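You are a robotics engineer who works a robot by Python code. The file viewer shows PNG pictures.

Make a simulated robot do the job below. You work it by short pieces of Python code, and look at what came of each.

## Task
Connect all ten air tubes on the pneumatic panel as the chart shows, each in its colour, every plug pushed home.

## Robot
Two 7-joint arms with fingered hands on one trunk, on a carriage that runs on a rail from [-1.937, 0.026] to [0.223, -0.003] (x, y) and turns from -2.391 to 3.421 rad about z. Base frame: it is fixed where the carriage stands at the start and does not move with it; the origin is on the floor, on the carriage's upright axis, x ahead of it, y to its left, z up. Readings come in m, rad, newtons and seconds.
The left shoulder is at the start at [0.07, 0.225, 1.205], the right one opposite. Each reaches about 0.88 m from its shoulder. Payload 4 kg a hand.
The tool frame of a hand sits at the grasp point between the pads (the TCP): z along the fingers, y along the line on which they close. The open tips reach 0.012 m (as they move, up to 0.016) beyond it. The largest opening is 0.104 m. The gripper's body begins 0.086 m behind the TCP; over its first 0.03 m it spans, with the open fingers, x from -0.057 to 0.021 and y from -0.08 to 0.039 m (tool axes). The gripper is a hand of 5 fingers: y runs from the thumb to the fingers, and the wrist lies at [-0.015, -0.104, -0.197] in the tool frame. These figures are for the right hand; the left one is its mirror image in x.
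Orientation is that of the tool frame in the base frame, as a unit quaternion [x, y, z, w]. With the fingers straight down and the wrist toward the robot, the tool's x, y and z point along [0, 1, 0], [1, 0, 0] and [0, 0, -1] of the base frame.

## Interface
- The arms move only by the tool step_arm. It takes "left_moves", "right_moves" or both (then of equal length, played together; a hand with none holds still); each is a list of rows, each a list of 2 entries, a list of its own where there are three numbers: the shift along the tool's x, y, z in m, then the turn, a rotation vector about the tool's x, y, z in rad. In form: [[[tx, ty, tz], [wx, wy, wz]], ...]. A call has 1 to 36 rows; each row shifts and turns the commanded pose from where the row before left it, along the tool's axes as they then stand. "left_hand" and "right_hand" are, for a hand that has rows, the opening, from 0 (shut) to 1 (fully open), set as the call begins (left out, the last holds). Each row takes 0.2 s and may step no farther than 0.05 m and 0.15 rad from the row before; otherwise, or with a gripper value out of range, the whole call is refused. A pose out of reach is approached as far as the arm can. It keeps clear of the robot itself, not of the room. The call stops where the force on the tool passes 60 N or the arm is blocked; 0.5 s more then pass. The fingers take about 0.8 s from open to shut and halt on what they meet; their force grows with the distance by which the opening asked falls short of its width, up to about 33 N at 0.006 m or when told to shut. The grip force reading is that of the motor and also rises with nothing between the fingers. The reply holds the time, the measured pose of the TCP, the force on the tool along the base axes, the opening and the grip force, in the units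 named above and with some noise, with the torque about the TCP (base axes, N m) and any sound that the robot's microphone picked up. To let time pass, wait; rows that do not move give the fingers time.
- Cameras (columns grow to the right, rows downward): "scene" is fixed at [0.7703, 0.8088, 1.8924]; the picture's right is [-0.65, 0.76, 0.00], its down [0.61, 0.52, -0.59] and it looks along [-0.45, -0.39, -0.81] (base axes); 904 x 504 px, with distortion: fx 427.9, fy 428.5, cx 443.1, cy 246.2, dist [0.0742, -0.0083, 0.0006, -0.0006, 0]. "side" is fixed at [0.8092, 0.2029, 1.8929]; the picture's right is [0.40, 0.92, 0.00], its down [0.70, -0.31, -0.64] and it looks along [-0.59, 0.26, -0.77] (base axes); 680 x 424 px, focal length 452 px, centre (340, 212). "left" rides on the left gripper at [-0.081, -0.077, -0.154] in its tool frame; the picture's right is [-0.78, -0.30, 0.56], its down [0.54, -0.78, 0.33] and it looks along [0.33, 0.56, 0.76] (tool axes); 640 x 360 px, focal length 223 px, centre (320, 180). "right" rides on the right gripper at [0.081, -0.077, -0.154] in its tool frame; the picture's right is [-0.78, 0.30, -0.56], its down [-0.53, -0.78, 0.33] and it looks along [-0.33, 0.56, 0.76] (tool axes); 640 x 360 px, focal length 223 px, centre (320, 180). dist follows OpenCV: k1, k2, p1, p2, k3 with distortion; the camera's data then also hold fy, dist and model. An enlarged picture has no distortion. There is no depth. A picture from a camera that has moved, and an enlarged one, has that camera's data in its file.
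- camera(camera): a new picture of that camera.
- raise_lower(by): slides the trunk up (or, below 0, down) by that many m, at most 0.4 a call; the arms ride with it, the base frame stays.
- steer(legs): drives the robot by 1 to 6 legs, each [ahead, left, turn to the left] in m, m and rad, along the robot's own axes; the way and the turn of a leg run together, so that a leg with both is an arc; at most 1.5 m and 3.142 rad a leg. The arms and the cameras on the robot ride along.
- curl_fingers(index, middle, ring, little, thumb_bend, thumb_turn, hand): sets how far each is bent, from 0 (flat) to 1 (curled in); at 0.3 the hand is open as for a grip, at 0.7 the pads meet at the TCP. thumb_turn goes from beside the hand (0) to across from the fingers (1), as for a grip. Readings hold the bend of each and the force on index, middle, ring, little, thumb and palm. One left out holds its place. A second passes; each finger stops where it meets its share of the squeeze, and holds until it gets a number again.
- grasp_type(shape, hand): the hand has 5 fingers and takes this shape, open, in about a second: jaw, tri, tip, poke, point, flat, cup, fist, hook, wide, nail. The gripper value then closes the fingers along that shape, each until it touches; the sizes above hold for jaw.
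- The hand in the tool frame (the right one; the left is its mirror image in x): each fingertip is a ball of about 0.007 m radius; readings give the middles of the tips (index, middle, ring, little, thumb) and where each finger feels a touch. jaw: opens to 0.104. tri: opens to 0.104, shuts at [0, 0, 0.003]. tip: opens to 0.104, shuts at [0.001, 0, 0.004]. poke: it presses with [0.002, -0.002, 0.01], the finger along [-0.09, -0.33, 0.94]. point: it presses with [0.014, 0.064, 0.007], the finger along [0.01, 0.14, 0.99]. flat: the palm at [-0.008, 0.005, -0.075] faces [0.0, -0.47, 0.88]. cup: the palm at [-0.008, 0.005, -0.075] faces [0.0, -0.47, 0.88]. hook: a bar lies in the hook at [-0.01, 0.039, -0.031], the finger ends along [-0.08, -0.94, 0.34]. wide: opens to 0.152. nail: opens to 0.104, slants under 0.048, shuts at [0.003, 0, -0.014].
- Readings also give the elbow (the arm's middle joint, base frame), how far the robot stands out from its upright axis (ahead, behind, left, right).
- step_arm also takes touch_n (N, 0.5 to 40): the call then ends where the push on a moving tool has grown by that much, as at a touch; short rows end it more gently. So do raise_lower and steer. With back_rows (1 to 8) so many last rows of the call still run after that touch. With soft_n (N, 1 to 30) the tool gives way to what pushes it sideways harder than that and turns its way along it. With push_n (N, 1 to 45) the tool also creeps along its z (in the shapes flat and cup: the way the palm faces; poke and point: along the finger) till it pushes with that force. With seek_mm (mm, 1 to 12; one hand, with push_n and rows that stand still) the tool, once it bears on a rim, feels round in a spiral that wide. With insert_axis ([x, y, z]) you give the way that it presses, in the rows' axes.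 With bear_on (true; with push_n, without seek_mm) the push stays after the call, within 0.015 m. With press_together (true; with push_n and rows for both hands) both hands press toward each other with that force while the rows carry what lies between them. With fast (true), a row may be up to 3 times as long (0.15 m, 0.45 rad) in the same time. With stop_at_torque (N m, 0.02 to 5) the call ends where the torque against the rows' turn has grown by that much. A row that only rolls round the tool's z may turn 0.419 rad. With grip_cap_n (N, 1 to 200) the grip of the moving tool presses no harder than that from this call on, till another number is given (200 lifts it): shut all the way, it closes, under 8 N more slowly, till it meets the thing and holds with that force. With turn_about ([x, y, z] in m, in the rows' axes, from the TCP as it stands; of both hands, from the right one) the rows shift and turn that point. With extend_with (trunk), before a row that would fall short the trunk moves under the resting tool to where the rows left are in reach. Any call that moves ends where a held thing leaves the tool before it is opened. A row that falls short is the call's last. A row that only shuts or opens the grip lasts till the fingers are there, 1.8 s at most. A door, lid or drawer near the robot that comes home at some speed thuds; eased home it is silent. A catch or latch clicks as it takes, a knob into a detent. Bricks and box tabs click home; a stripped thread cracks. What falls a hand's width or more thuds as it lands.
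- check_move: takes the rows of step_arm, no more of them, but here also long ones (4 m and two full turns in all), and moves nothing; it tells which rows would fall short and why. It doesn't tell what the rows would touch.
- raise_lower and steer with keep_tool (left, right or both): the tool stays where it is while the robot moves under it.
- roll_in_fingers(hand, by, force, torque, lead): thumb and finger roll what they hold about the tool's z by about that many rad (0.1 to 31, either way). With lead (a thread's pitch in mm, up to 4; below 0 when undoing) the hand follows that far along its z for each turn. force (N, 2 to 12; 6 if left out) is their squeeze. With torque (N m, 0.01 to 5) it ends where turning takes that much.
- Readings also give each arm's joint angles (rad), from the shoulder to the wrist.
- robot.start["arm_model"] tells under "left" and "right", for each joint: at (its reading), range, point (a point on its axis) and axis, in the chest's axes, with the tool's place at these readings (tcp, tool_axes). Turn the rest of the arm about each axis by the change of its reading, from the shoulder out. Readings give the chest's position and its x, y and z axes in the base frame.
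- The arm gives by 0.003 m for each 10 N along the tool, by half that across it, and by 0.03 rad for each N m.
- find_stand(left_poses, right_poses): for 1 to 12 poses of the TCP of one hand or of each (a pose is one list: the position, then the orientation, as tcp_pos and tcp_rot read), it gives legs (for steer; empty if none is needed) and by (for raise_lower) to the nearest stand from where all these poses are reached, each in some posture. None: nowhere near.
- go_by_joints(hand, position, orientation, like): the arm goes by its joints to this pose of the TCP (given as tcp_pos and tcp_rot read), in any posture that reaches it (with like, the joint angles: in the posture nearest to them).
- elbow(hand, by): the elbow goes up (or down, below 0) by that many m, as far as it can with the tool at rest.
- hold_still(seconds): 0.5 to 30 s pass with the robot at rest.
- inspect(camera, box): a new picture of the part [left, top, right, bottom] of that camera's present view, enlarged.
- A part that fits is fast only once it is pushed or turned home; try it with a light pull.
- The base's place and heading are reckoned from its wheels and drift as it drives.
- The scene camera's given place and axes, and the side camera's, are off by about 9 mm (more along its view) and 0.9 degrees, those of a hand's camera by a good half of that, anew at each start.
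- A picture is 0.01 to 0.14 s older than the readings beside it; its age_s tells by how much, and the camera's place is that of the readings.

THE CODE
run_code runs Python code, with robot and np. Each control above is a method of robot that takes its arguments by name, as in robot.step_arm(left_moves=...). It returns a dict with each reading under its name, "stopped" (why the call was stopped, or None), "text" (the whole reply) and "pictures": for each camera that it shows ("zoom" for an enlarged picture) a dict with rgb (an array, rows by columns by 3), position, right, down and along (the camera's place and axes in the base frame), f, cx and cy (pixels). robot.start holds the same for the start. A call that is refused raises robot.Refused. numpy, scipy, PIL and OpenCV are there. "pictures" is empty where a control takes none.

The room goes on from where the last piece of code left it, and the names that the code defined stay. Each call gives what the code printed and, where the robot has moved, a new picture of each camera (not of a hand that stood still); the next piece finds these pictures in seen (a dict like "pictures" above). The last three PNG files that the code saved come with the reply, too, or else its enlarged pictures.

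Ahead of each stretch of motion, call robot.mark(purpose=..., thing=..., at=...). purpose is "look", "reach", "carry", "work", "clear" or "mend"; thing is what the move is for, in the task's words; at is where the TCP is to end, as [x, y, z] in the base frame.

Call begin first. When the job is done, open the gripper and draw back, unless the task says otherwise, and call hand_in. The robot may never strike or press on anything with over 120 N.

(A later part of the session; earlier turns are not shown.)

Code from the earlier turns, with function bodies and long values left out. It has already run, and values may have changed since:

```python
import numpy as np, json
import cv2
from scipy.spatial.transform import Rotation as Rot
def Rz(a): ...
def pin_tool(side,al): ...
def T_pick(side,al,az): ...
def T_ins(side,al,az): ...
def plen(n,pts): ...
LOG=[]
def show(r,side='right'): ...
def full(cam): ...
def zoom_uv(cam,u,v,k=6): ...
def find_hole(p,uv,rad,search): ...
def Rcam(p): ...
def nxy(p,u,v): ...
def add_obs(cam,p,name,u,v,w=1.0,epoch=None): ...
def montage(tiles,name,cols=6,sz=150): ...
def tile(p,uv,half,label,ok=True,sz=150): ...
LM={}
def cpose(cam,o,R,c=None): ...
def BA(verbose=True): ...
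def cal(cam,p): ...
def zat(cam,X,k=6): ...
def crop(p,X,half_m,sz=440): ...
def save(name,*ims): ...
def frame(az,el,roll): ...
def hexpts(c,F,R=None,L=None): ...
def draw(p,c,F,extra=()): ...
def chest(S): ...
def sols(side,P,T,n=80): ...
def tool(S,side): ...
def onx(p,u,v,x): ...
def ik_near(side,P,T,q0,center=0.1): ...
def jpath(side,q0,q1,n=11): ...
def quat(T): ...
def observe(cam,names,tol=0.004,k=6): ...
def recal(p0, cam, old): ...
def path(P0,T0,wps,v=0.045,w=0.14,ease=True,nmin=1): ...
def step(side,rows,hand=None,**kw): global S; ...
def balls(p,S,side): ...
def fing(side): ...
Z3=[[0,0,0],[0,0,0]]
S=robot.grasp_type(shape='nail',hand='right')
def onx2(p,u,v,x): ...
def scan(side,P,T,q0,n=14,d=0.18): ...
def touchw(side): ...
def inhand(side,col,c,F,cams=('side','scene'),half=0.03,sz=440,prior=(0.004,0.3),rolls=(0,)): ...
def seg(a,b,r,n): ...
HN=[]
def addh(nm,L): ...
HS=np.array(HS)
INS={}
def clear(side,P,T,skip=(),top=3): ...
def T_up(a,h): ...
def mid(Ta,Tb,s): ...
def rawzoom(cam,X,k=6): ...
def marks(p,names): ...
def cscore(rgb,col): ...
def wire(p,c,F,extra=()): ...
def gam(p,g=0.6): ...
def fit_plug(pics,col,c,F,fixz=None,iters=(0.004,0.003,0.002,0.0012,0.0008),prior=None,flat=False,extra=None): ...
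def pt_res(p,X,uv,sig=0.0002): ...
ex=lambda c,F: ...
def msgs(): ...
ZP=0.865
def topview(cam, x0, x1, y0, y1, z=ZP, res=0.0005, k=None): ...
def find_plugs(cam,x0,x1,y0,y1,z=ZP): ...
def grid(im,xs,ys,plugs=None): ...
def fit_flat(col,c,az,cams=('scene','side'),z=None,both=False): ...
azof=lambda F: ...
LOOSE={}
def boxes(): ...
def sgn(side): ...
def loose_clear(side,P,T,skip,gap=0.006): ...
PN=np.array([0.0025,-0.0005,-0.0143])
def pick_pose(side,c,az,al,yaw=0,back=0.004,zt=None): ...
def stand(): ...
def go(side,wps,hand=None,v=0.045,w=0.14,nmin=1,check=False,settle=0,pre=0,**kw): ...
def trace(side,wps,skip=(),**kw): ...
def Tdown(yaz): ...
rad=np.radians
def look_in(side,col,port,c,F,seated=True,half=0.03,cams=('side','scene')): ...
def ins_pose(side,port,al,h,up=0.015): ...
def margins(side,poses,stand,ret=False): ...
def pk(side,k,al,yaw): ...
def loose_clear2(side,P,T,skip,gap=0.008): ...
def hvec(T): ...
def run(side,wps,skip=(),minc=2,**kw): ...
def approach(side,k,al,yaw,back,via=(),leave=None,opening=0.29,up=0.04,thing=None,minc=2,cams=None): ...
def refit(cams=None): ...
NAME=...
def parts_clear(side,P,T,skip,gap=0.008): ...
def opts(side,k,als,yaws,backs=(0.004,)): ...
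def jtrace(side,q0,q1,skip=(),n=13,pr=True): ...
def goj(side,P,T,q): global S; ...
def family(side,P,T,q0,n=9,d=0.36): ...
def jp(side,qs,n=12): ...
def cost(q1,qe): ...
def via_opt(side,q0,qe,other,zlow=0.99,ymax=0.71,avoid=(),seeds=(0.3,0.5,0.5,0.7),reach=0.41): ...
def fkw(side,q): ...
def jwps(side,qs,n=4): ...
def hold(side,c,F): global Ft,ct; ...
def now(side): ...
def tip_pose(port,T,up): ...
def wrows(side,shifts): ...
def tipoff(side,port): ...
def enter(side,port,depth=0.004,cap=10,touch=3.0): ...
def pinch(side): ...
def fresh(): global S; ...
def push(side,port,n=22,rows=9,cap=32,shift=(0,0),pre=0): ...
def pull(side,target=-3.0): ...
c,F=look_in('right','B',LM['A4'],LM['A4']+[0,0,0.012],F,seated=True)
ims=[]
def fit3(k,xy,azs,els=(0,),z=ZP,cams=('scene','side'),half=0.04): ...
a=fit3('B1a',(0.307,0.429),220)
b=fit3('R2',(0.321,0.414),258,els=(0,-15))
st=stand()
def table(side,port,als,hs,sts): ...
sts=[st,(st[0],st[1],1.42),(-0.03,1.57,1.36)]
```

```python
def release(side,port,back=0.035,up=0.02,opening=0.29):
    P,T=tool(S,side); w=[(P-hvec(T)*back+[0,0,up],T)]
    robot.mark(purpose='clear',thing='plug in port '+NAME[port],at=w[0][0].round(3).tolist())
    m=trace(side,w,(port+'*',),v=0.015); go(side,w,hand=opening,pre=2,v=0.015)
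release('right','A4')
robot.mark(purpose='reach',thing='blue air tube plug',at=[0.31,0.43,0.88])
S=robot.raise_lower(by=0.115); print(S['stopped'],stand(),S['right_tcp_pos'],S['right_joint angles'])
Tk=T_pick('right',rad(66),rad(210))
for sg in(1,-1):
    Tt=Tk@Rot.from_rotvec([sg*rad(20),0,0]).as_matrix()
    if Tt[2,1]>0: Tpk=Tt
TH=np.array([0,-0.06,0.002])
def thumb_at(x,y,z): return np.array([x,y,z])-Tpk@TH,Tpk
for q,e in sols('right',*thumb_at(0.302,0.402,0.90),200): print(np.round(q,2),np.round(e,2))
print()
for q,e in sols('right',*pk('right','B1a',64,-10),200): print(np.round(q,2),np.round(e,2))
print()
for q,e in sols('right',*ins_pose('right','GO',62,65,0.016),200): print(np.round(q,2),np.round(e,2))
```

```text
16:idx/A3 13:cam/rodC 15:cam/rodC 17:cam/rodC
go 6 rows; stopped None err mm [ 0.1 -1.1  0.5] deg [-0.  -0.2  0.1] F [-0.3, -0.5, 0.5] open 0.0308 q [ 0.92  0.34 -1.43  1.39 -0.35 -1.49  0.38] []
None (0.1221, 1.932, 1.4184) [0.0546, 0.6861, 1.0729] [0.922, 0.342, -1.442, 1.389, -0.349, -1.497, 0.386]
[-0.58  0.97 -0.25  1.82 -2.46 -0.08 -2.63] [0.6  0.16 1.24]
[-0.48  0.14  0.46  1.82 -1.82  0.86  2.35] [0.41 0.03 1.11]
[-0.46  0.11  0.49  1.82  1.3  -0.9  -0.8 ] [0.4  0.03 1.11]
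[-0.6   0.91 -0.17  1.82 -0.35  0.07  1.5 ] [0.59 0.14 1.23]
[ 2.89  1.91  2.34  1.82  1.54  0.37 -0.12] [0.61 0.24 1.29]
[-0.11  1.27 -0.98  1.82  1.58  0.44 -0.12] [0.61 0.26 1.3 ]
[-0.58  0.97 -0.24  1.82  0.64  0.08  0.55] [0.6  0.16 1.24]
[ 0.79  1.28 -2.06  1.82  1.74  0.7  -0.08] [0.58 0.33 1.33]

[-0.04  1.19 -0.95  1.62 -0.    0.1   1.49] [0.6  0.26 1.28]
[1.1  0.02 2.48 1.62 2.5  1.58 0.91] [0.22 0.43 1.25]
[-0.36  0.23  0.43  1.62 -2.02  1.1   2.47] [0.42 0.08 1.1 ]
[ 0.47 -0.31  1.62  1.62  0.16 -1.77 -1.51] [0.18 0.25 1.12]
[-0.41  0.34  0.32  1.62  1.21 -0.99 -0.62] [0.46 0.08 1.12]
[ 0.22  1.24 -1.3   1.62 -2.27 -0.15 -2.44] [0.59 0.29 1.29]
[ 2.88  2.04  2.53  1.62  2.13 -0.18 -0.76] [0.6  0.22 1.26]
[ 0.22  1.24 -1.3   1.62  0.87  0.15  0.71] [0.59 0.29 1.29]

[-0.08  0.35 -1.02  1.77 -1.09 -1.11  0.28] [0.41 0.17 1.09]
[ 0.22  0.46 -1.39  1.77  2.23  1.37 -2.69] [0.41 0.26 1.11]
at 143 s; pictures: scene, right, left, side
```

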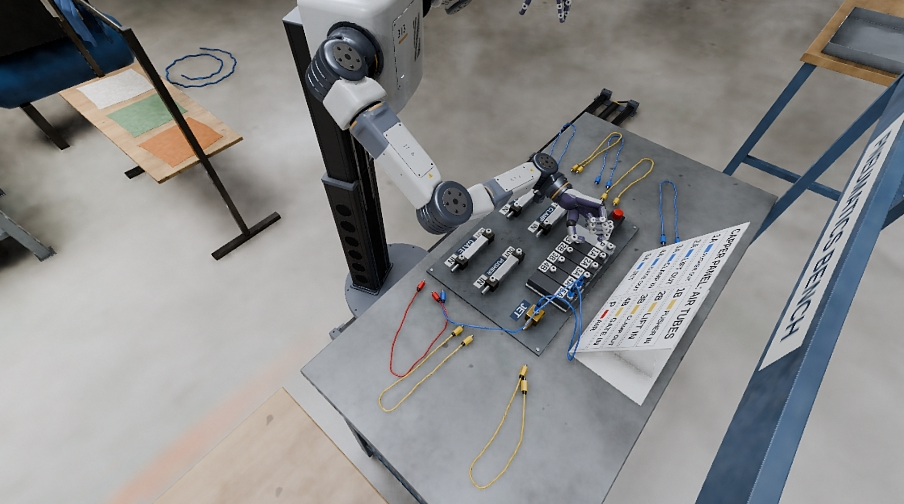

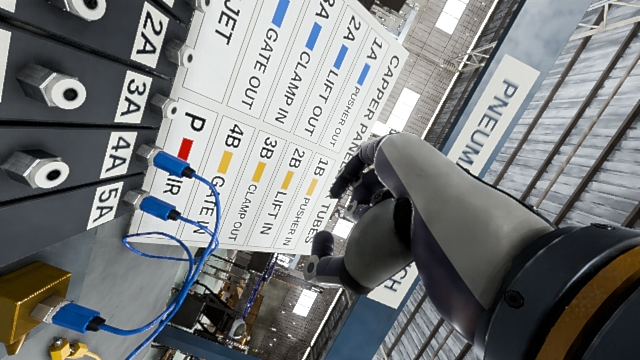

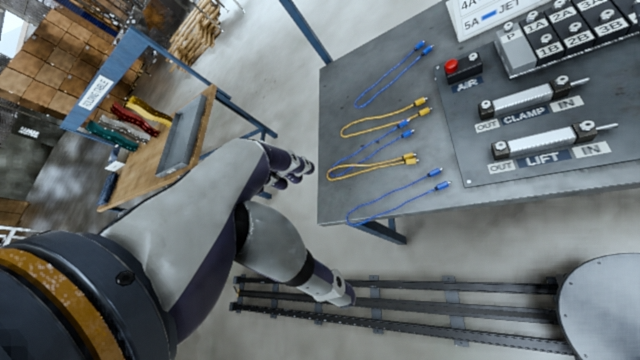

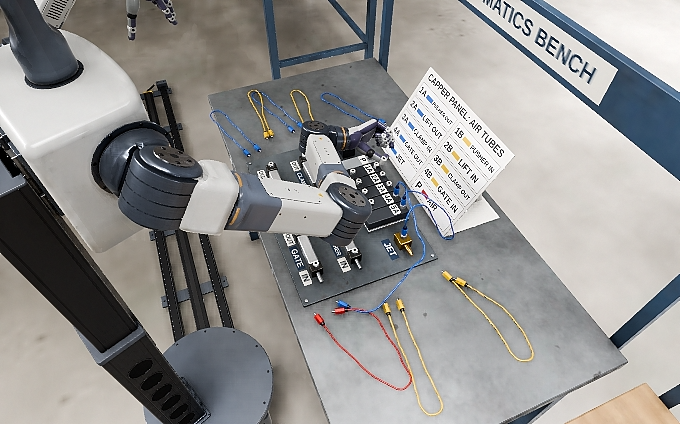

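```python
Pv,Tv=thumb_at(0.302,0.402,0.94); qn=np.array(S['right_joint angles'])
qs=family('right',Pv,Tv,[-0.5,0.3,0.35,1.82,1.25,-0.8,-0.55])
for q in qs: print(np.round(q,2),jtrace('right',qn,q,pr=False))
qt=ik_near('right',Pv,Tv,[-0.5,0.35,0.3,1.82,1.25,-0.75,-0.5],center=0)[0]; print(np.round(qt,2)); m=jtrace('right',qn,qt)
if m[0]>30:
    try: goj('right',Pv,Tv,qt)
    except robot.Refused as e: print('refused',e)
```

```text
[-0.56  0.28  0.4   1.95  1.31 -0.77 -0.6 ] (16, np.float64(0.5354370891668695), np.float64(2.2802876200246223))
[-0.46  0.09  0.54  1.95  1.23 -0.99 -0.69] (42, np.float64(0.5184389606303984), np.float64(2.2783679180767327))
[-0.34 -0.09  0.69  1.95  1.13 -1.19 -0.78] (60, np.float64(0.4979641840134092), np.float64(2.258708488570785))
[-0.64  0.48  0.26  1.95  1.39 -0.55 -0.52] (-4, np.float64(0.5486209593352769), np.float64(2.2709877621298875))
[-0.69  0.7   0.13  1.95  1.47 -0.32 -0.44] (-20, np.float64(0.5586546830713622), np.float64(2.257488896651807))
[-0.7   0.91 -0.02  1.95  1.53 -0.09 -0.36] (-26, np.float64(0.5658303592085646), np.float64(2.2444579249656895))
[-0.67  1.1  -0.19  1.94  1.61  0.11 -0.32] (-35, np.float64(0.5719331567724182), np.float64(2.2586522672041567))
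[-0.55  1.24 -0.41  1.94  1.66  0.27 -0.27] (-37, np.float64(0.5723020485586878), np.float64(2.2798400134855172))
[-0.36  1.33 -0.67  1.94  1.69  0.37 -0.23] (-34, np.float64(0.5698937204420638), np.float64(2.3229053113771143))
[-0.14  1.38 -0.93  1.94  1.71  0.44 -0.21] (-28, np.float64(0.5664915112869218), np.float64(2.377404319812136))
[ 0.09  1.4  -1.2   1.94  1.73  0.49 -0.19] (-23, np.float64(0.5619311759885878), np.float64(2.4356804022440377))
[ 0.33  1.41 -1.47  1.94  1.75  0.54 -0.17] (-22, np.float64(0.5552959581875712), np.float64(2.4944027320242546))
[-0.58  0.33  0.36  1.95  1.34 -0.71 -0.58]
  path (0.05 0.69 1.07|114) (0.04 0.60 0.97|41) (0.04 0.52 0.91|18) (0.04 0.47 0.90|16) (0.09 0.45 0.91|14) (0.17 0.45 0.93|19) (0.28 0.45 0.96|90)
at 143 s; pictures: none, as the robot has not moved
```

```python
qv=via_opt('right',qn,qt,None,zlow=1.02,avoid=[(LM['JET'],0.09),(LM['A5'],0.05)])
w=jwps('right',[qn,qv,qt]); print([np.round(p,2).tolist() for p,_ in w])
ok=run('right',w,hand=1.0,settle=1,minc=25); fing('right')
```

```text
0.724 [ 0.64  1.04 -1.    2.21  0.32 -0.86  0.79]
  path (0.05 0.69 1.07|114) (0.07 0.68 1.05|96) (0.08 0.66 1.04|95) (0.09 0.64 1.05|110) (0.09 0.61 1.07|140) (0.10 0.58 1.09|181) (0.10 0.54 1.13|217)
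  path (0.10 0.54 1.13|217) (0.08 0.53 1.11|197) (0.07 0.51 1.09|179) (0.09 0.51 1.07|159) (0.13 0.50 1.04|131) (0.19 0.49 1.00|94) (0.28 0.45 0.96|90)
(94, np.float64(0.19583859360060696), np.float64(1.2011232321320653)) (85, np.float64(0.3148444468661975), np.float64(0.8395699685633607))
[[0.08, 0.67, 1.05], [0.09, 0.64, 1.05], [0.1, 0.6, 1.08], [0.1, 0.54, 1.13], [0.07, 0.52, 1.1], [0.09, 0.51, 1.07], [0.15, 0.49, 1.02], [0.28, 0.45, 0.96]]
105:idx/A4* 95:idx/A4* 94:idx/A4* 100:idx/A4* 108:idx/A4* 125:idx/A4* 151:idx/A4* 186:idx/A4* 215:thumb/PO 206:thumb/PO 183:thumb/PO 161:thumb/PO 141:thumb/PI 113:thumb/PI 94:thumb/PI 86:idx/PI 87:thumb/rodG 90:thumb/plate
go 19 rows; stopped None err mm [-3.2 -0.5  1.1] deg [ 0.1 -0.  -0.2] F [0.1, 0.1, -0.3] open 0.0972 q [-0.69  0.99 -0.1   1.95  0.04 -0.01  1.17] []
{'opening': 0.0972, 'finger_force': 0.0, 'finger forces': [0.0, 0.0, 0.0, 0.1, 0.0, 0.0], 'bend': [0.31, 0.93, 0.95, 0.96, 0.33, 0.97], 'touch': None, 'wrist_force': [0.1, 0.1, -0.3], 'wrist_torque': [-0.03, 0.03, 0.0]} tips [-0.0002, 0.0568, 0.0034] [-0.0005, -0.0597, 0.0026] stopped None
at 147 s; pictures: scene, right, side
```

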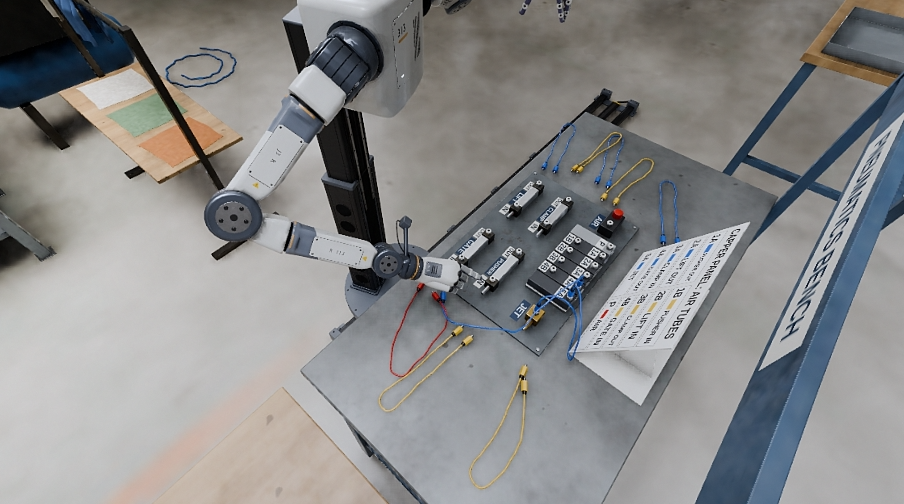

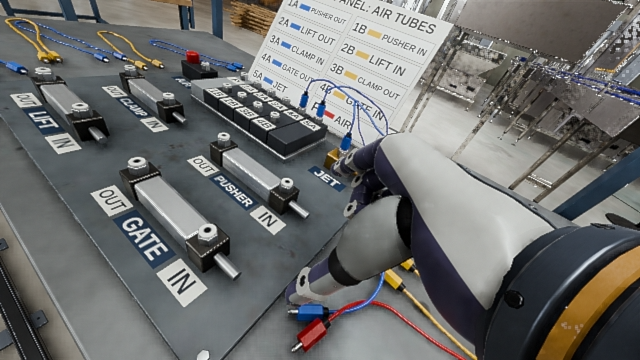

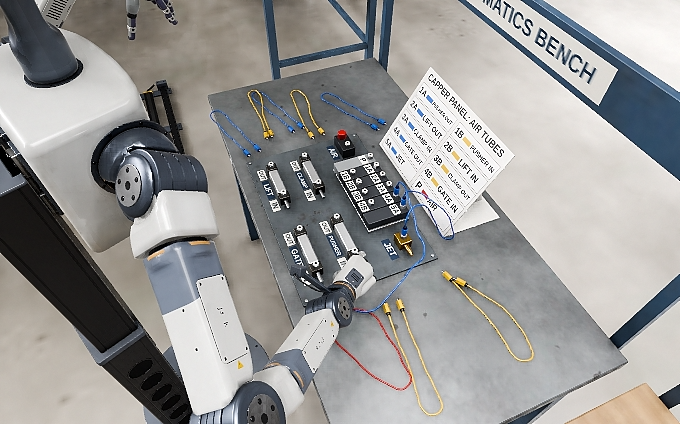

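```python
robot.mark(purpose='work',thing='red plug lying against the blue plug',at=thumb_at(0.345,0.417,0.872)[0].round(3).tolist())
w=[thumb_at(0.301,0.401,0.885),thumb_at(0.302,0.402,0.872),thumb_at(0.315,0.410,0.8715),thumb_at(0.345,0.416,0.8715)]
print(go('right',w,check=True,v=0.012))
go('right',w[:1],v=0.03)
go('right',w[1:],v=0.008,touch_n=6); touchw('right')
go('right',[thumb_at(0.335,0.410,0.905)],v=0.02)
im=[grid(*topview(cam,0.26,0.42,0.34,0.52,res=0.0004)) for cam in('right','scene','side')]; save('t.png',*im)
```

```text
(['every row is in reach'], 11)
go 3 rows; stopped None err mm [ 2.  -1.5  1.4] deg [-0.2 -0.3 -0. ] F [-0.3, 0.6, 0.5] open 0.0972 q [-0.57  0.9  -0.23  1.77  0.02  0.08  1.13] []
go 9 rows; stopped None err mm [ 0.7  0.4 -1.1] deg [ 0.1  0.1 -0.2] F [0.1, 0.6, 0.0] open 0.0972 q [-0.54  0.95 -0.24  1.62  0.04  0.23  1.14] []
P [0.3257 0.4692 0.8909] tips [0.3045 0.5199 0.9057 0.3455 0.4169 0.8697] touch []
go 3 rows; stopped None err mm [ 1.8  2.6 -0.3] deg [0.1 0.  0.4] F [-0.9, 0.5, -0.3] open 0.0972 q [-0.64  1.   -0.16  1.76  0.07  0.16  1.15] []
at 153 s; pictures: scene, right, side, t.png
```

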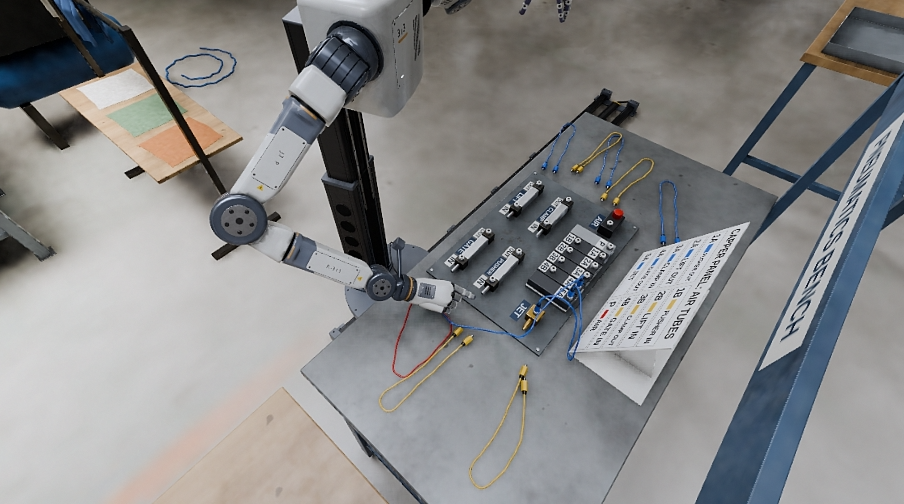

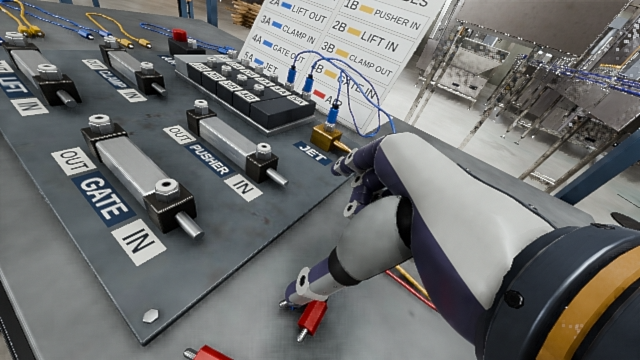

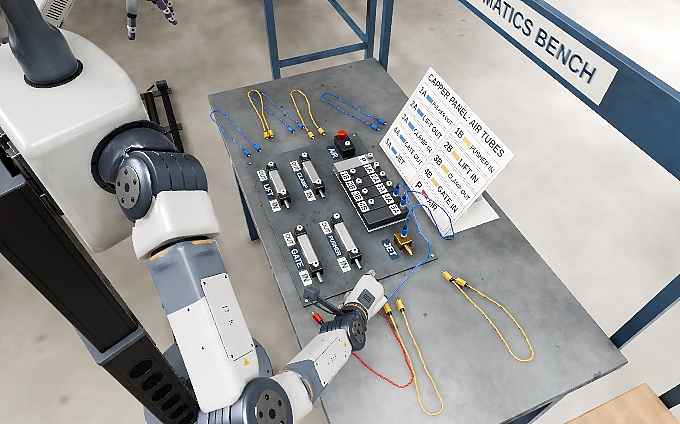

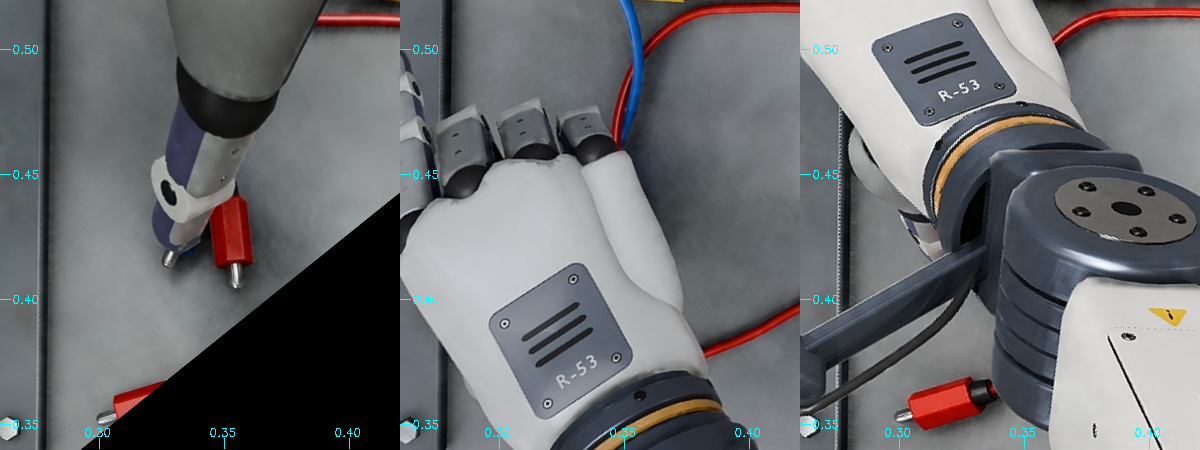

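```python
a=fit3('R2',(0.353,0.427),272,cams=('right',)); c2,F2=LOOSE['R2']
go('right',[thumb_at(c2[0]+0.002,c2[1]-0.002,0.892)],v=0.015)
save('t.png',grid(*topview('right',0.28,0.42,0.38,0.50,res=0.0003)),)
save('p.png',crop(zat('right',np.array([0.345,0.43,0.868]),2.5),np.array([0.345,0.43,0.868]),0.06,600))
```

```text
R2 [0.352  0.426  0.8668] az 277 el -5 {'n': 67, 'good': 55}
go 3 rows; stopped None err mm [-1.1 -1.1 -1.2] deg [0.2 0.3 0.1] F [0.4, -1.0, -1.0] open 0.0972 q [-0.59  1.   -0.19  1.67  0.08  0.22  1.16] []
at 157 s; pictures: scene, right, side, t.png, p.png
```

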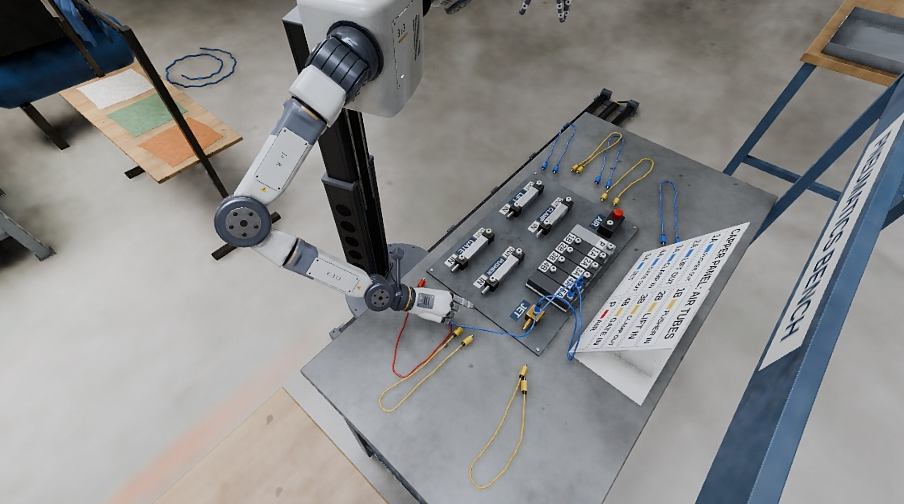

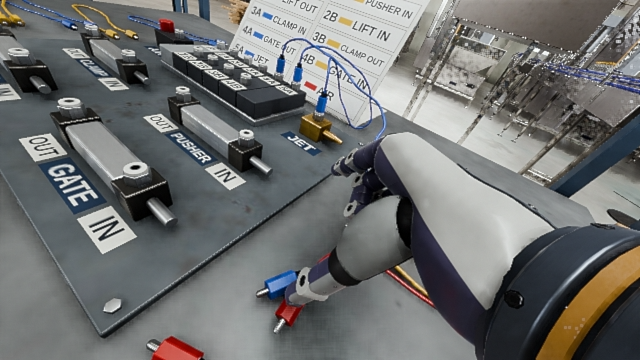

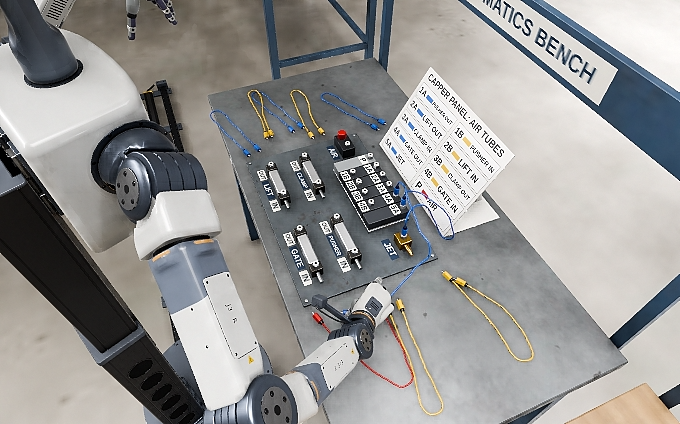

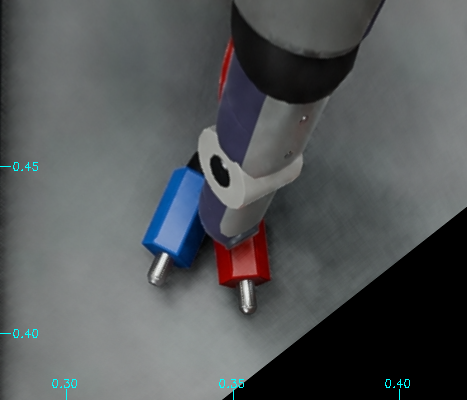

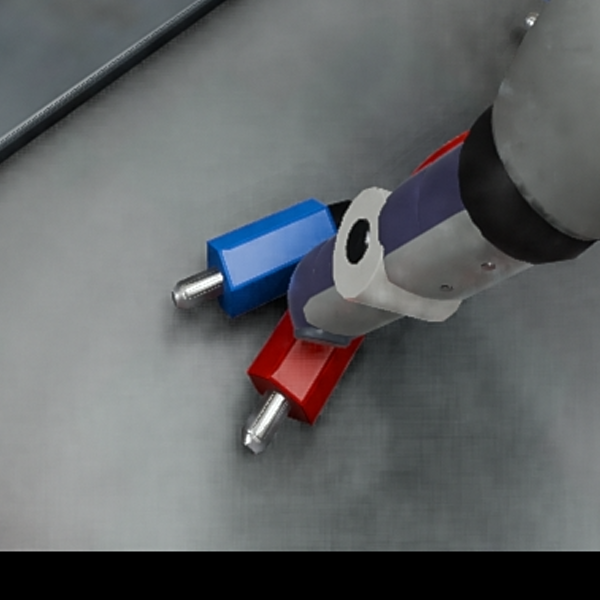

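```python
P,T=tool(S,'right'); dn=(T.T@[0,0,-1.]).tolist()
step('right',wrows('right',[[0,0,-0.004]]*3),touch_n=1.5); touchw('right'); print(S['stopped'])
step('right',[Z3]+wrows('right',[[0.002,-0.006,0]]*2+[[0.006,-0.006,0]]*4),push_n=2,insert_axis=dn); touchw('right'); print(S['stopped'],S['right_wrist_force'])
P,T=tool(S,'right'); go('right',[(P+[0,0,0.025],T)],v=0.02)
save('t.png',grid(*topview('right',0.28,0.42,0.36,0.50,res=0.0003)),)
```

```text
P [0.3335 0.4755 0.9031] tips [0.3121 0.5261 0.918  0.3534 0.4233 0.8819] touch []
stopped in row 3 (right hand): the force on the tool changed by as much as was asked; the commanded pose now lies on the row's line, as far along as the tool got
P [0.361  0.4387 0.8997] tips [0.3396 0.4893 0.9147 0.3809 0.3866 0.8784] touch []
None [0.3, 0.1, -0.6]
go 2 rows; stopped None err mm [-0.3  1.3  0.6] deg [-0.1 -0.   0. ] F [-0.6, 0.6, -0.6] open 0.0971 q [-0.82  1.   -0.02  1.74  0.1   0.28  1.11] []
at 164 s; pictures: scene, right, side, t.png
```

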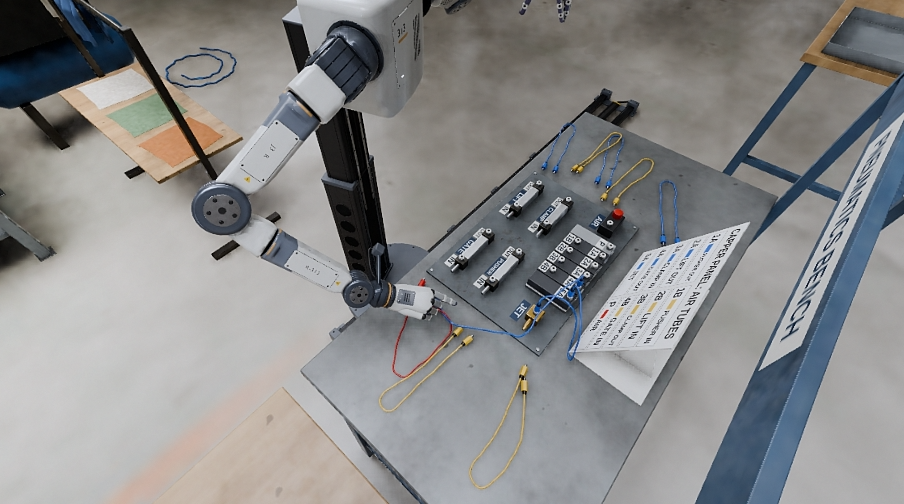

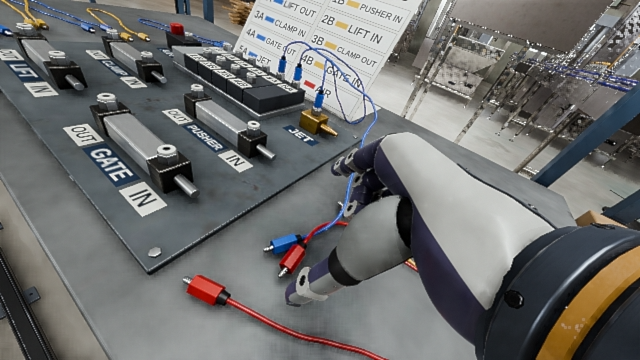

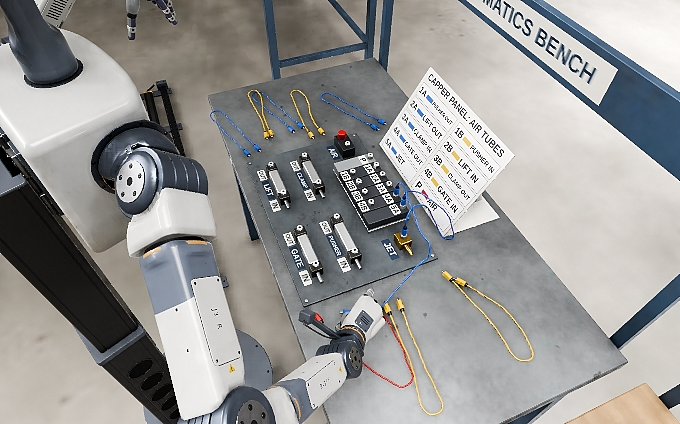

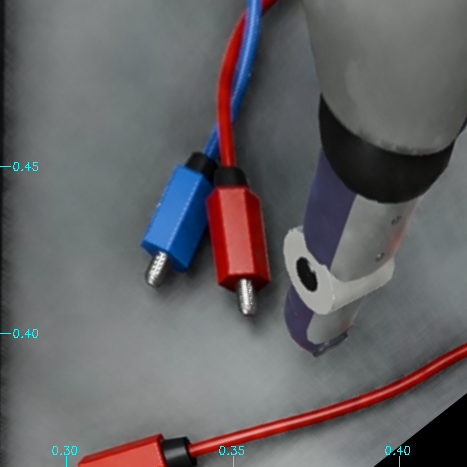

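```python
robot.mark(purpose='mend',thing='red plug lying against the blue plug',at=thumb_at(0.38,0.388,0.88)[0].round(3).tolist())
go('right',[thumb_at(0.362,0.416,0.895),thumb_at(0.3522,0.4285,0.885)],v=0.02,settle=1)
step('right',wrows('right',[[0,0,-0.002]]*2)+[Z3]*3,push_n=3,insert_axis=dn); touchw('right'); fing('right')
if S['right_finger forces'][4]>1:
    step('right',wrows('right',[[0.002,-0.006,0]]*2+[[0.006,-0.006,0]]*4),push_n=3,insert_axis=dn); touchw('right'); fing('right')
    P,T=tool(S,'right'); go('right',[(P+[0,0,0.025],T)],v=0.02)
save('t.png',grid(*topview('right',0.28,0.42,0.36,0.50,res=0.0003)),)
```

```text
go 5 rows; stopped None err mm [-0.   0.9 -1. ] deg [-0.2 -0.   0.1] F [0.0, -0.1, -1.7] open 0.0971 q [-0.54  1.01 -0.24  1.64  0.09  0.22  1.15] []
P [0.3322 0.4821 0.9014] tips [0.3108 0.5329 0.9155 0.351  0.4299 0.8821] touch [None, None, None, None, [0.3551, 0.4265, 0.8734]]
{'opening': 0.0956, 'finger_force': 0.0, 'finger forces': [0.0, 0.1, 0.1, 0.1, 3.4, 0.0], 'bend': [0.31, 0.93, 0.95, 0.96, 0.35, 0.97], 'touch': [None, None, None, None, [-0.0045, -0.0658, 0.0073]], 'wrist_force': [-0.2, 0.5, 3.4], 'wrist_torque': [-0.13, -0.05, 0.01]} tips [-0.0002, 0.0568, 0.0034] [0.0008, -0.0587, 0.0022] stopped None
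P [0.3608 0.4457 0.8979] tips [0.3394 0.4964 0.9124 0.3799 0.3923 0.8779] touch []
{'opening': 0.1018, 'finger_force': 0.0, 'finger forces': [0.0, 0.0, 0.0, 0.0, 0.0, 0.1], 'bend': [0.31, 0.93, 0.95, 0.96, 0.27, 0.97], 'touch': None, 'wrist_force': [0.4, 0.2, 0.1], 'wrist_torque': [-0.01, 0.05, 0.0]} tips [-0.0002, 0.0568, 0.0034] [0.0011, -0.0601, 0.0022] stopped None
go 2 rows; stopped None err mm [-0.6 -1.1 -0.6] deg [ 0.  -0.   0.1] F [-0.1, 0.1, 0.1] open 0.1018 q [-0.79  1.01 -0.05  1.72  0.13  0.27  1.1 ] []
at 169 s; pictures: scene, right, side, t.png
```

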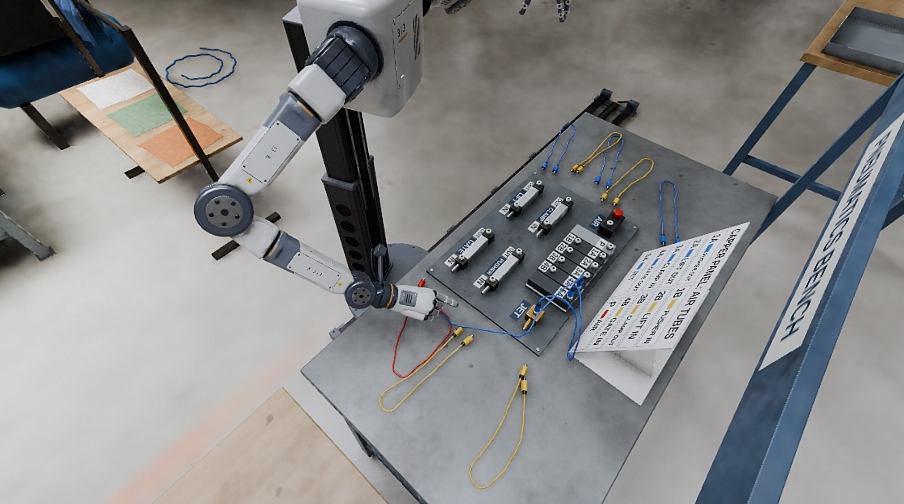

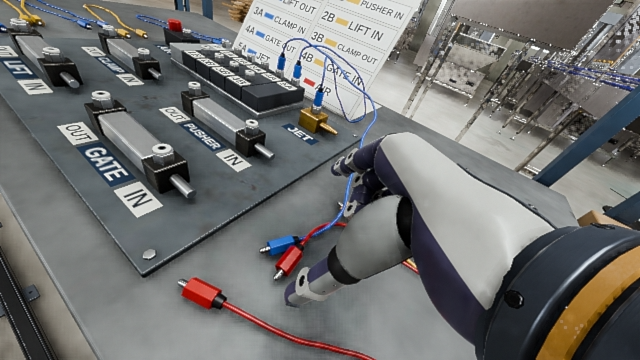

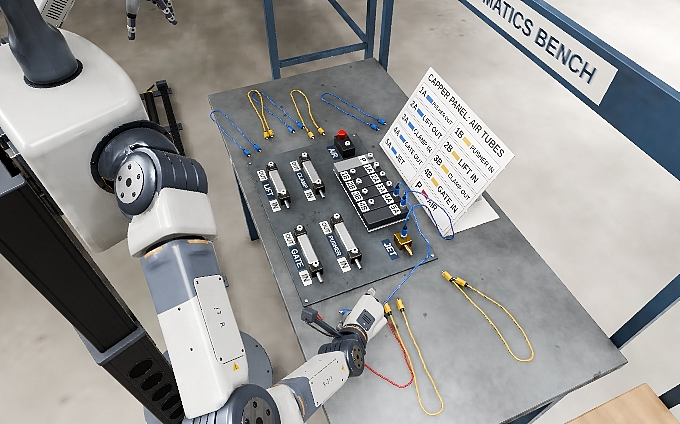

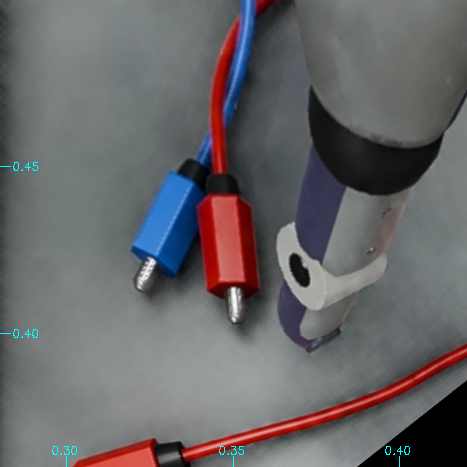

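```python
seenO={}
for s_ in LOG:
    if s_.get('right_shape')=='nail': seenO[round(s_['right_opening'],3)]=(s_['right_fingertips'][0],s_['right_fingertips'][4],s_['right_bend'],s_['right_fingertips'][2])
for k in sorted(seenO): print(k,seenO[k])
print([(n,np.round(h,3).tolist()) for n,h in zip(HN,HS) if n in('idx','thumb','ring')])
a=fit3('B1a',(0.335,0.434),247,cams=('right',)); b=fit3('R2',(0.351,0.425),275,cams=('right',)); save('p.png',*a,*b)
```

```text
0.003 ([0.008, 0.0075, -0.0131], [0.0038, -0.0114, -0.0159], [0.75, 1.0, 1.0, 1.0, 0.5, 1.0], [-0.0242, -0.0052, -0.0653])
0.004 ([0.0037, 0.008, -0.0136], [0.0015, -0.013, -0.0154], [0.75, 0.97, 0.99, 1.0, 0.5, 1.0], [-0.0253, -0.0061, -0.0609])
0.005 ([0.004, 0.009, -0.0132], [0.0024, -0.0124, -0.0156], [0.75, 1.0, 1.0, 1.0, 0.5, 1.0], [-0.0243, -0.0047, -0.0659])
0.006 ([0.0043, 0.0085, -0.0145], [-0.0006, -0.0122, -0.0162], [0.75, 1.0, 1.0, 1.0, 0.5, 1.0], [-0.0243, -0.0047, -0.0659])
0.007 ([0.0033, 0.0087, -0.0133], [0.0028, -0.0149, -0.0151], [0.75, 1.0, 1.0, 1.0, 0.5, 1.0], [-0.0243, -0.0047, -0.0659])
0.008 ([0.0038, 0.0093, -0.014], [0.004, -0.0138, -0.0155], [0.75, 1.0, 1.0, 1.0, 0.5, 1.0], [-0.0254, -0.0035, -0.0647])
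0.009 ([0.0029, 0.011, -0.0139], [0.0032, -0.0146, -0.0153], [0.74, 1.0, 1.0, 1.0, 0.5, 1.0], [-0.0246, -0.0056, -0.0642])
0.01 ([0.0029, 0.011, -0.0139], [0.0032, -0.0146, -0.0153], [0.74, 1.0, 1.0, 1.0, 0.5, 1.0], [-0.0251, -0.0062, -0.064])
0.011 ([0.0033, 0.0125, -0.0121], [0.0019, -0.0144, -0.0147], [0.74, 0.97, 0.99, 1.0, 0.5, 1.0], [-0.0244, -0.0058, -0.062])
0.012 ([0.0028, 0.0118, -0.0134], [0.0032, -0.0137, -0.0157], [0.74, 0.98, 0.99, 1.0, 0.5, 1.0], [-0.025, -0.0051, -0.0618])
0.013 ([0.004, 0.0131, -0.0141], [0.0032, -0.0139, -0.0162], [0.74, 0.99, 1.0, 1.0, 0.5, 1.0], [-0.0259, -0.0058, -0.0635])
0.023 ([0.0028, 0.0183, -0.0131], [0.0027, -0.0191, -0.0148], [0.71, 0.93, 0.95, 0.96, 0.5, 1.0], [-0.0253, -0.0072, -0.0549])
0.024 ([0.0021, 0.0189, -0.014], [0.0033, -0.0202, -0.0155], [0.72, 0.93, 0.95, 0.96, 0.5, 1.0], [-0.026, -0.0063, -0.0551])
0.026 ([0.0032, 0.0201, -0.0129], [0.0023, -0.0221, -0.0153], [0.71, 0.93, 0.95, 0.96, 0.5, 1.0], [-0.0253, -0.0072, -0.0549])
0.027 ([0.0021, 0.0211, -0.0126], [0.0029, -0.0201, -0.0149], [0.71, 0.93, 0.95, 0.96, 0.5, 1.0], [-0.0254, -0.0071, -0.0547])
0.028 ([0.0021, 0.0208, -0.0141], [0.0017, -0.0207, -0.0147], [0.71, 0.93, 0.95, 0.96, 0.5, 1.0], [-0.0253, -0.0072, -0.0549])
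0.029 ([0.0028, 0.0212, -0.013], [0.0018, -0.0228, -0.0157], [0.71, 0.93, 0.95, 0.96, 0.5, 1.0], [-0.0254, -0.0071, -0.0547])
0.03 ([0.0019, 0.0219, -0.0148], [0.0018, -0.0228, -0.0157], [0.7, 0.93, 0.95, 0.96, 0.5, 1.0], [-0.025, -0.0071, -0.0554])
0.031 ([0.0009, 0.0227, -0.0141], [0.0023, -0.0234, -0.0147], [0.7, 0.93, 0.95, 0.96, 0.5, 1.0], [-0.0248, -0.0064, -0.056])
0.096 ([-0.0002, 0.0568, 0.0034], [0.0008, -0.0587, 0.0022], [0.31, 0.93, 0.95, 0.96, 0.35, 0.97], [-0.0248, -0.0064, -0.056])
0.097 ([-0.0002, 0.0568, 0.0034], [-0.0005, -0.0597, 0.0026], [0.31, 0.93, 0.95, 0.96, 0.33, 0.97], [-0.0248, -0.0064, -0.056])
0.102 ([-0.0002, 0.0568, 0.0034], [0.0011, -0.0601, 0.0022], [0.31, 0.93, 0.95, 0.96, 0.27, 0.97], [-0.0248, -0.0064, -0.056])
[('idx', [0.003, 0.014, -0.014, 0.008]), ('idx', [0.003, 0.024, -0.015, 0.008]), ('idx', [0.003, 0.034, -0.016, 0.008]), ('idx', [0.003, 0.034, -0.016, 0.009]), ('idx', [0.004, 0.041, -0.026, 0.009]), ('idx', [0.004, 0.048, -0.036, 0.009]), ('idx', [0.004, 0.048, -0.036, 0.009]), ('idx', [0.005, 0.042, -0.05, 0.009]), ('idx', [0.007, 0.036, -0.064, 0.009]), ('idx', [0.008, 0.03, -0.078, 0.009]), ('thumb', [0.003, -0.014, -0.015, 0.009]), ('thumb', [0.002, -0.026, -0.018, 0.009]), ('thumb', [0.002, -0.038, -0.022, 0.009]), ('thumb', [0.002, -0.038, -0.022, 0.01]), ('thumb', [0.002, -0.04, -0.036, 0.01]), ('thumb', [0.003, -0.042, -0.05, 0.01]), ('thumb', [0.003, -0.042, -0.055, 0.017]), ('thumb', [0.003, -0.039, -0.07, 0.017]), ('thumb', [0.003, -0.035, -0.085, 0.017]), ('ring', [-0.026, 0.0, -0.036, 0.008]), ('ring', [-0.026, 0.014, -0.034, 0.008]), ('ring', [-0.027, 0.028, -0.031, 0.008])]
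B1a [0.3327 0.4304 0.8683] az 245 el 3 {'n': 61, 'good': 52}
R2 [0.3492 0.424  0.8683] az 276 el -4 {'n': 73, 'good': 51}
at 169 s; pictures: p.png
```

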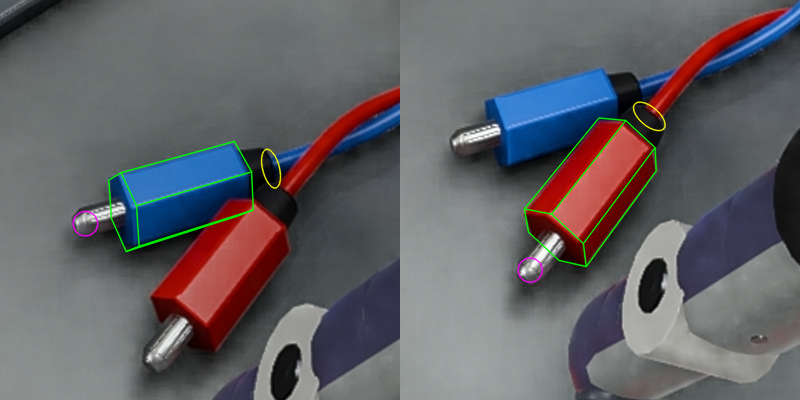

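```python
def regview(side,ports,half=0.015):
    ims=[]
    for k in ports:
        p=crop(zat(side,LM[k],6),LM[k],half,240); im=np.ascontiguousarray(p['rgb']).copy(); cv2.drawMarker(im,(120,120),(255,0,0),cv2.MARKER_CROSS,11,1); cv2.putText(im,k,(3,14),0,0.5,(0,255,0),1); ims.append(im)
    save('r.png',*ims)
regview('right',['GI','GO','PI','PO','B4'])
```

```text
at 169 s; pictures: r.png
```

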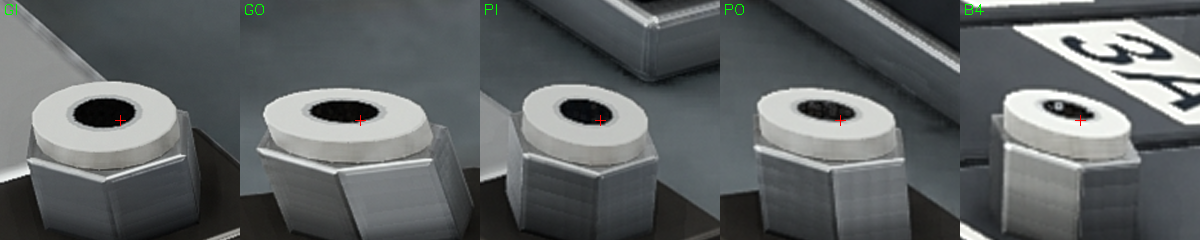

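```python
table('right','GO',(75,82,90),range(50,130,15),[stand()])
def pin_at(side,x,y,z,al,az):
    T=T_pick(side,rad(al),rad(az)); return np.array([x,y,z])-T@(PN*sgn(side)),T
robot.mark(purpose='reach',thing='blue air tube plug',at=pin_at('right',0.316,0.437,0.869,79,200)[0].round(3).tolist())
w=[pin_at('right',0.333,0.4316,0.897,79,190)]
P,T=tool(S,'right'); w=[((P+w[0][0])/2+[0,0,0.008],mid(T,w[0][1],0.5))]+w
print(go('right',w,check=True)); go('right',w,hand=0.4,nmin=5,settle=1); touchw('right')
a=fit3('B1a',(0.334,0.432),246,cams=('right',)); b=fit3('R2',(0.351,0.425),275,cams=('right',))
save('t.png',grid(*topview('right',0.28,0.42,0.36,0.50,res=0.0003)),)
```

```text
right GO 75 50:17t 65:17t 80:17t 95:17t 110:15c 125:8c
      [0.12 1.93 1.42] [0.6 0.7 0.8 0.8 0.8 0.8]
right GO 82 50:17t 65:17t 80:17t 95:17t 110:-3c 125:-12c
      [0.12 1.93 1.42] [0.5 0.7 0.8 0.8 0.8 0.9]
right GO 90 50:17t 65:17t 80:17t 95:15c 110:-15c 125:-34c
      [0.12 1.93 1.42] [0.5 0.7 0.8 0.9 0.9 1. ]
(['every row is in reach'], 5)
go 6 rows; stopped None err mm [-0.6  2.4  0. ] deg [ 0.1 -0.2 -0.2] F [0.2, 0.7, -0.5] open 0.0417 q [-0.61  0.91 -0.19  1.93  0.13 -0.52  1.08] []
P [0.332  0.4344 0.8825] tips [0.3292 0.4618 0.896  0.3382 0.4061 0.8967] touch []
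B1a [0.3312 0.4285 0.8717] az 243 el -7 {'n': 67, 'good': 50}
R2 [0.3507 0.4243 0.8661] az 273 el -1 {'n': 43, 'good': 40}
at 170 s; pictures: scene, right, side, t.png
```

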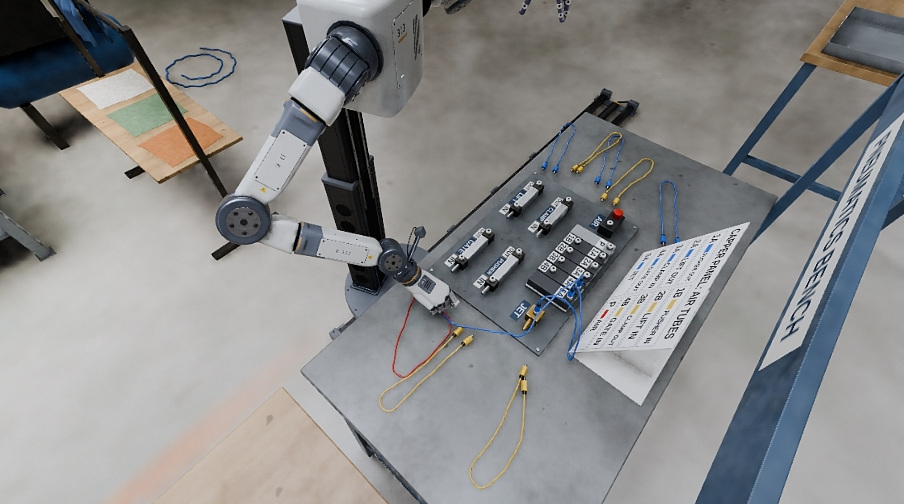

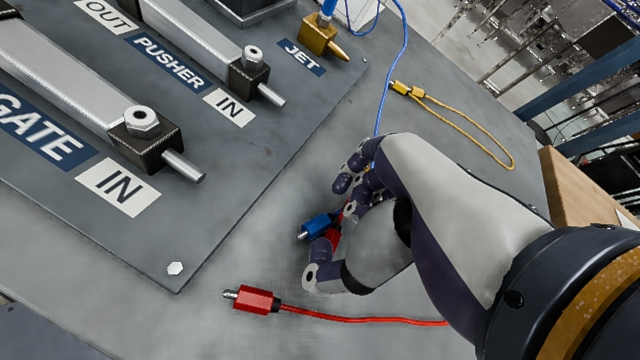

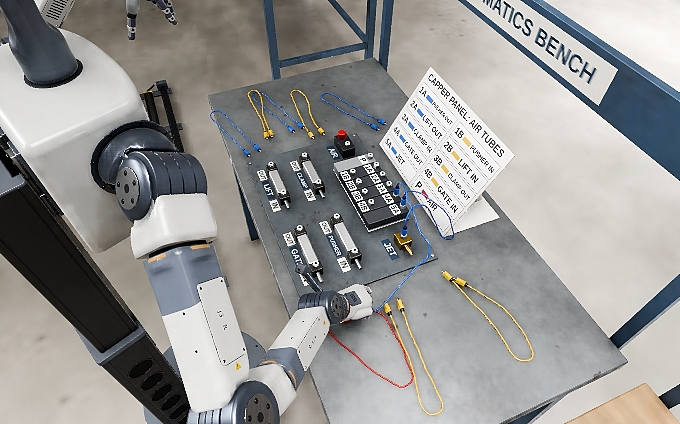

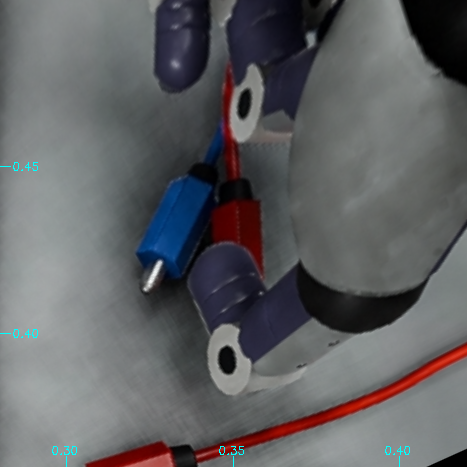

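```python
w=[pin_at('right',0.330,0.4305,0.878,79,190),pin_at('right',0.330,0.4315,0.872,79,190),pin_at('right',0.3285,0.4385,0.8715,79,190),pin_at('right',0.310,0.4445,0.8715,79,194)]
go('right',w,v=0.008,touch_n=6,settle=1); touchw('right')
save('t.png',grid(*topview('right',0.27,0.41,0.36,0.50,res=0.0003)),)
X=np.array([0.32,0.432,0.868]); save('p.png',crop(zat('right',X,2.5),X,0.05,600))
```

```text
go 9 rows; stopped None err mm [-0. -2. -1.] deg [-0.2  0.2 -0.1] F [0.1, -0.4, -0.1] open 0.0417 q [-0.46  0.9  -0.33  1.83  0.17 -0.47  1.  ] []
P [0.3096 0.4429 0.856 ] tips [0.3049 0.4701 0.8694 0.3179 0.4152 0.8704] touch []
at 173 s; pictures: scene, right, side, t.png, p.png
```

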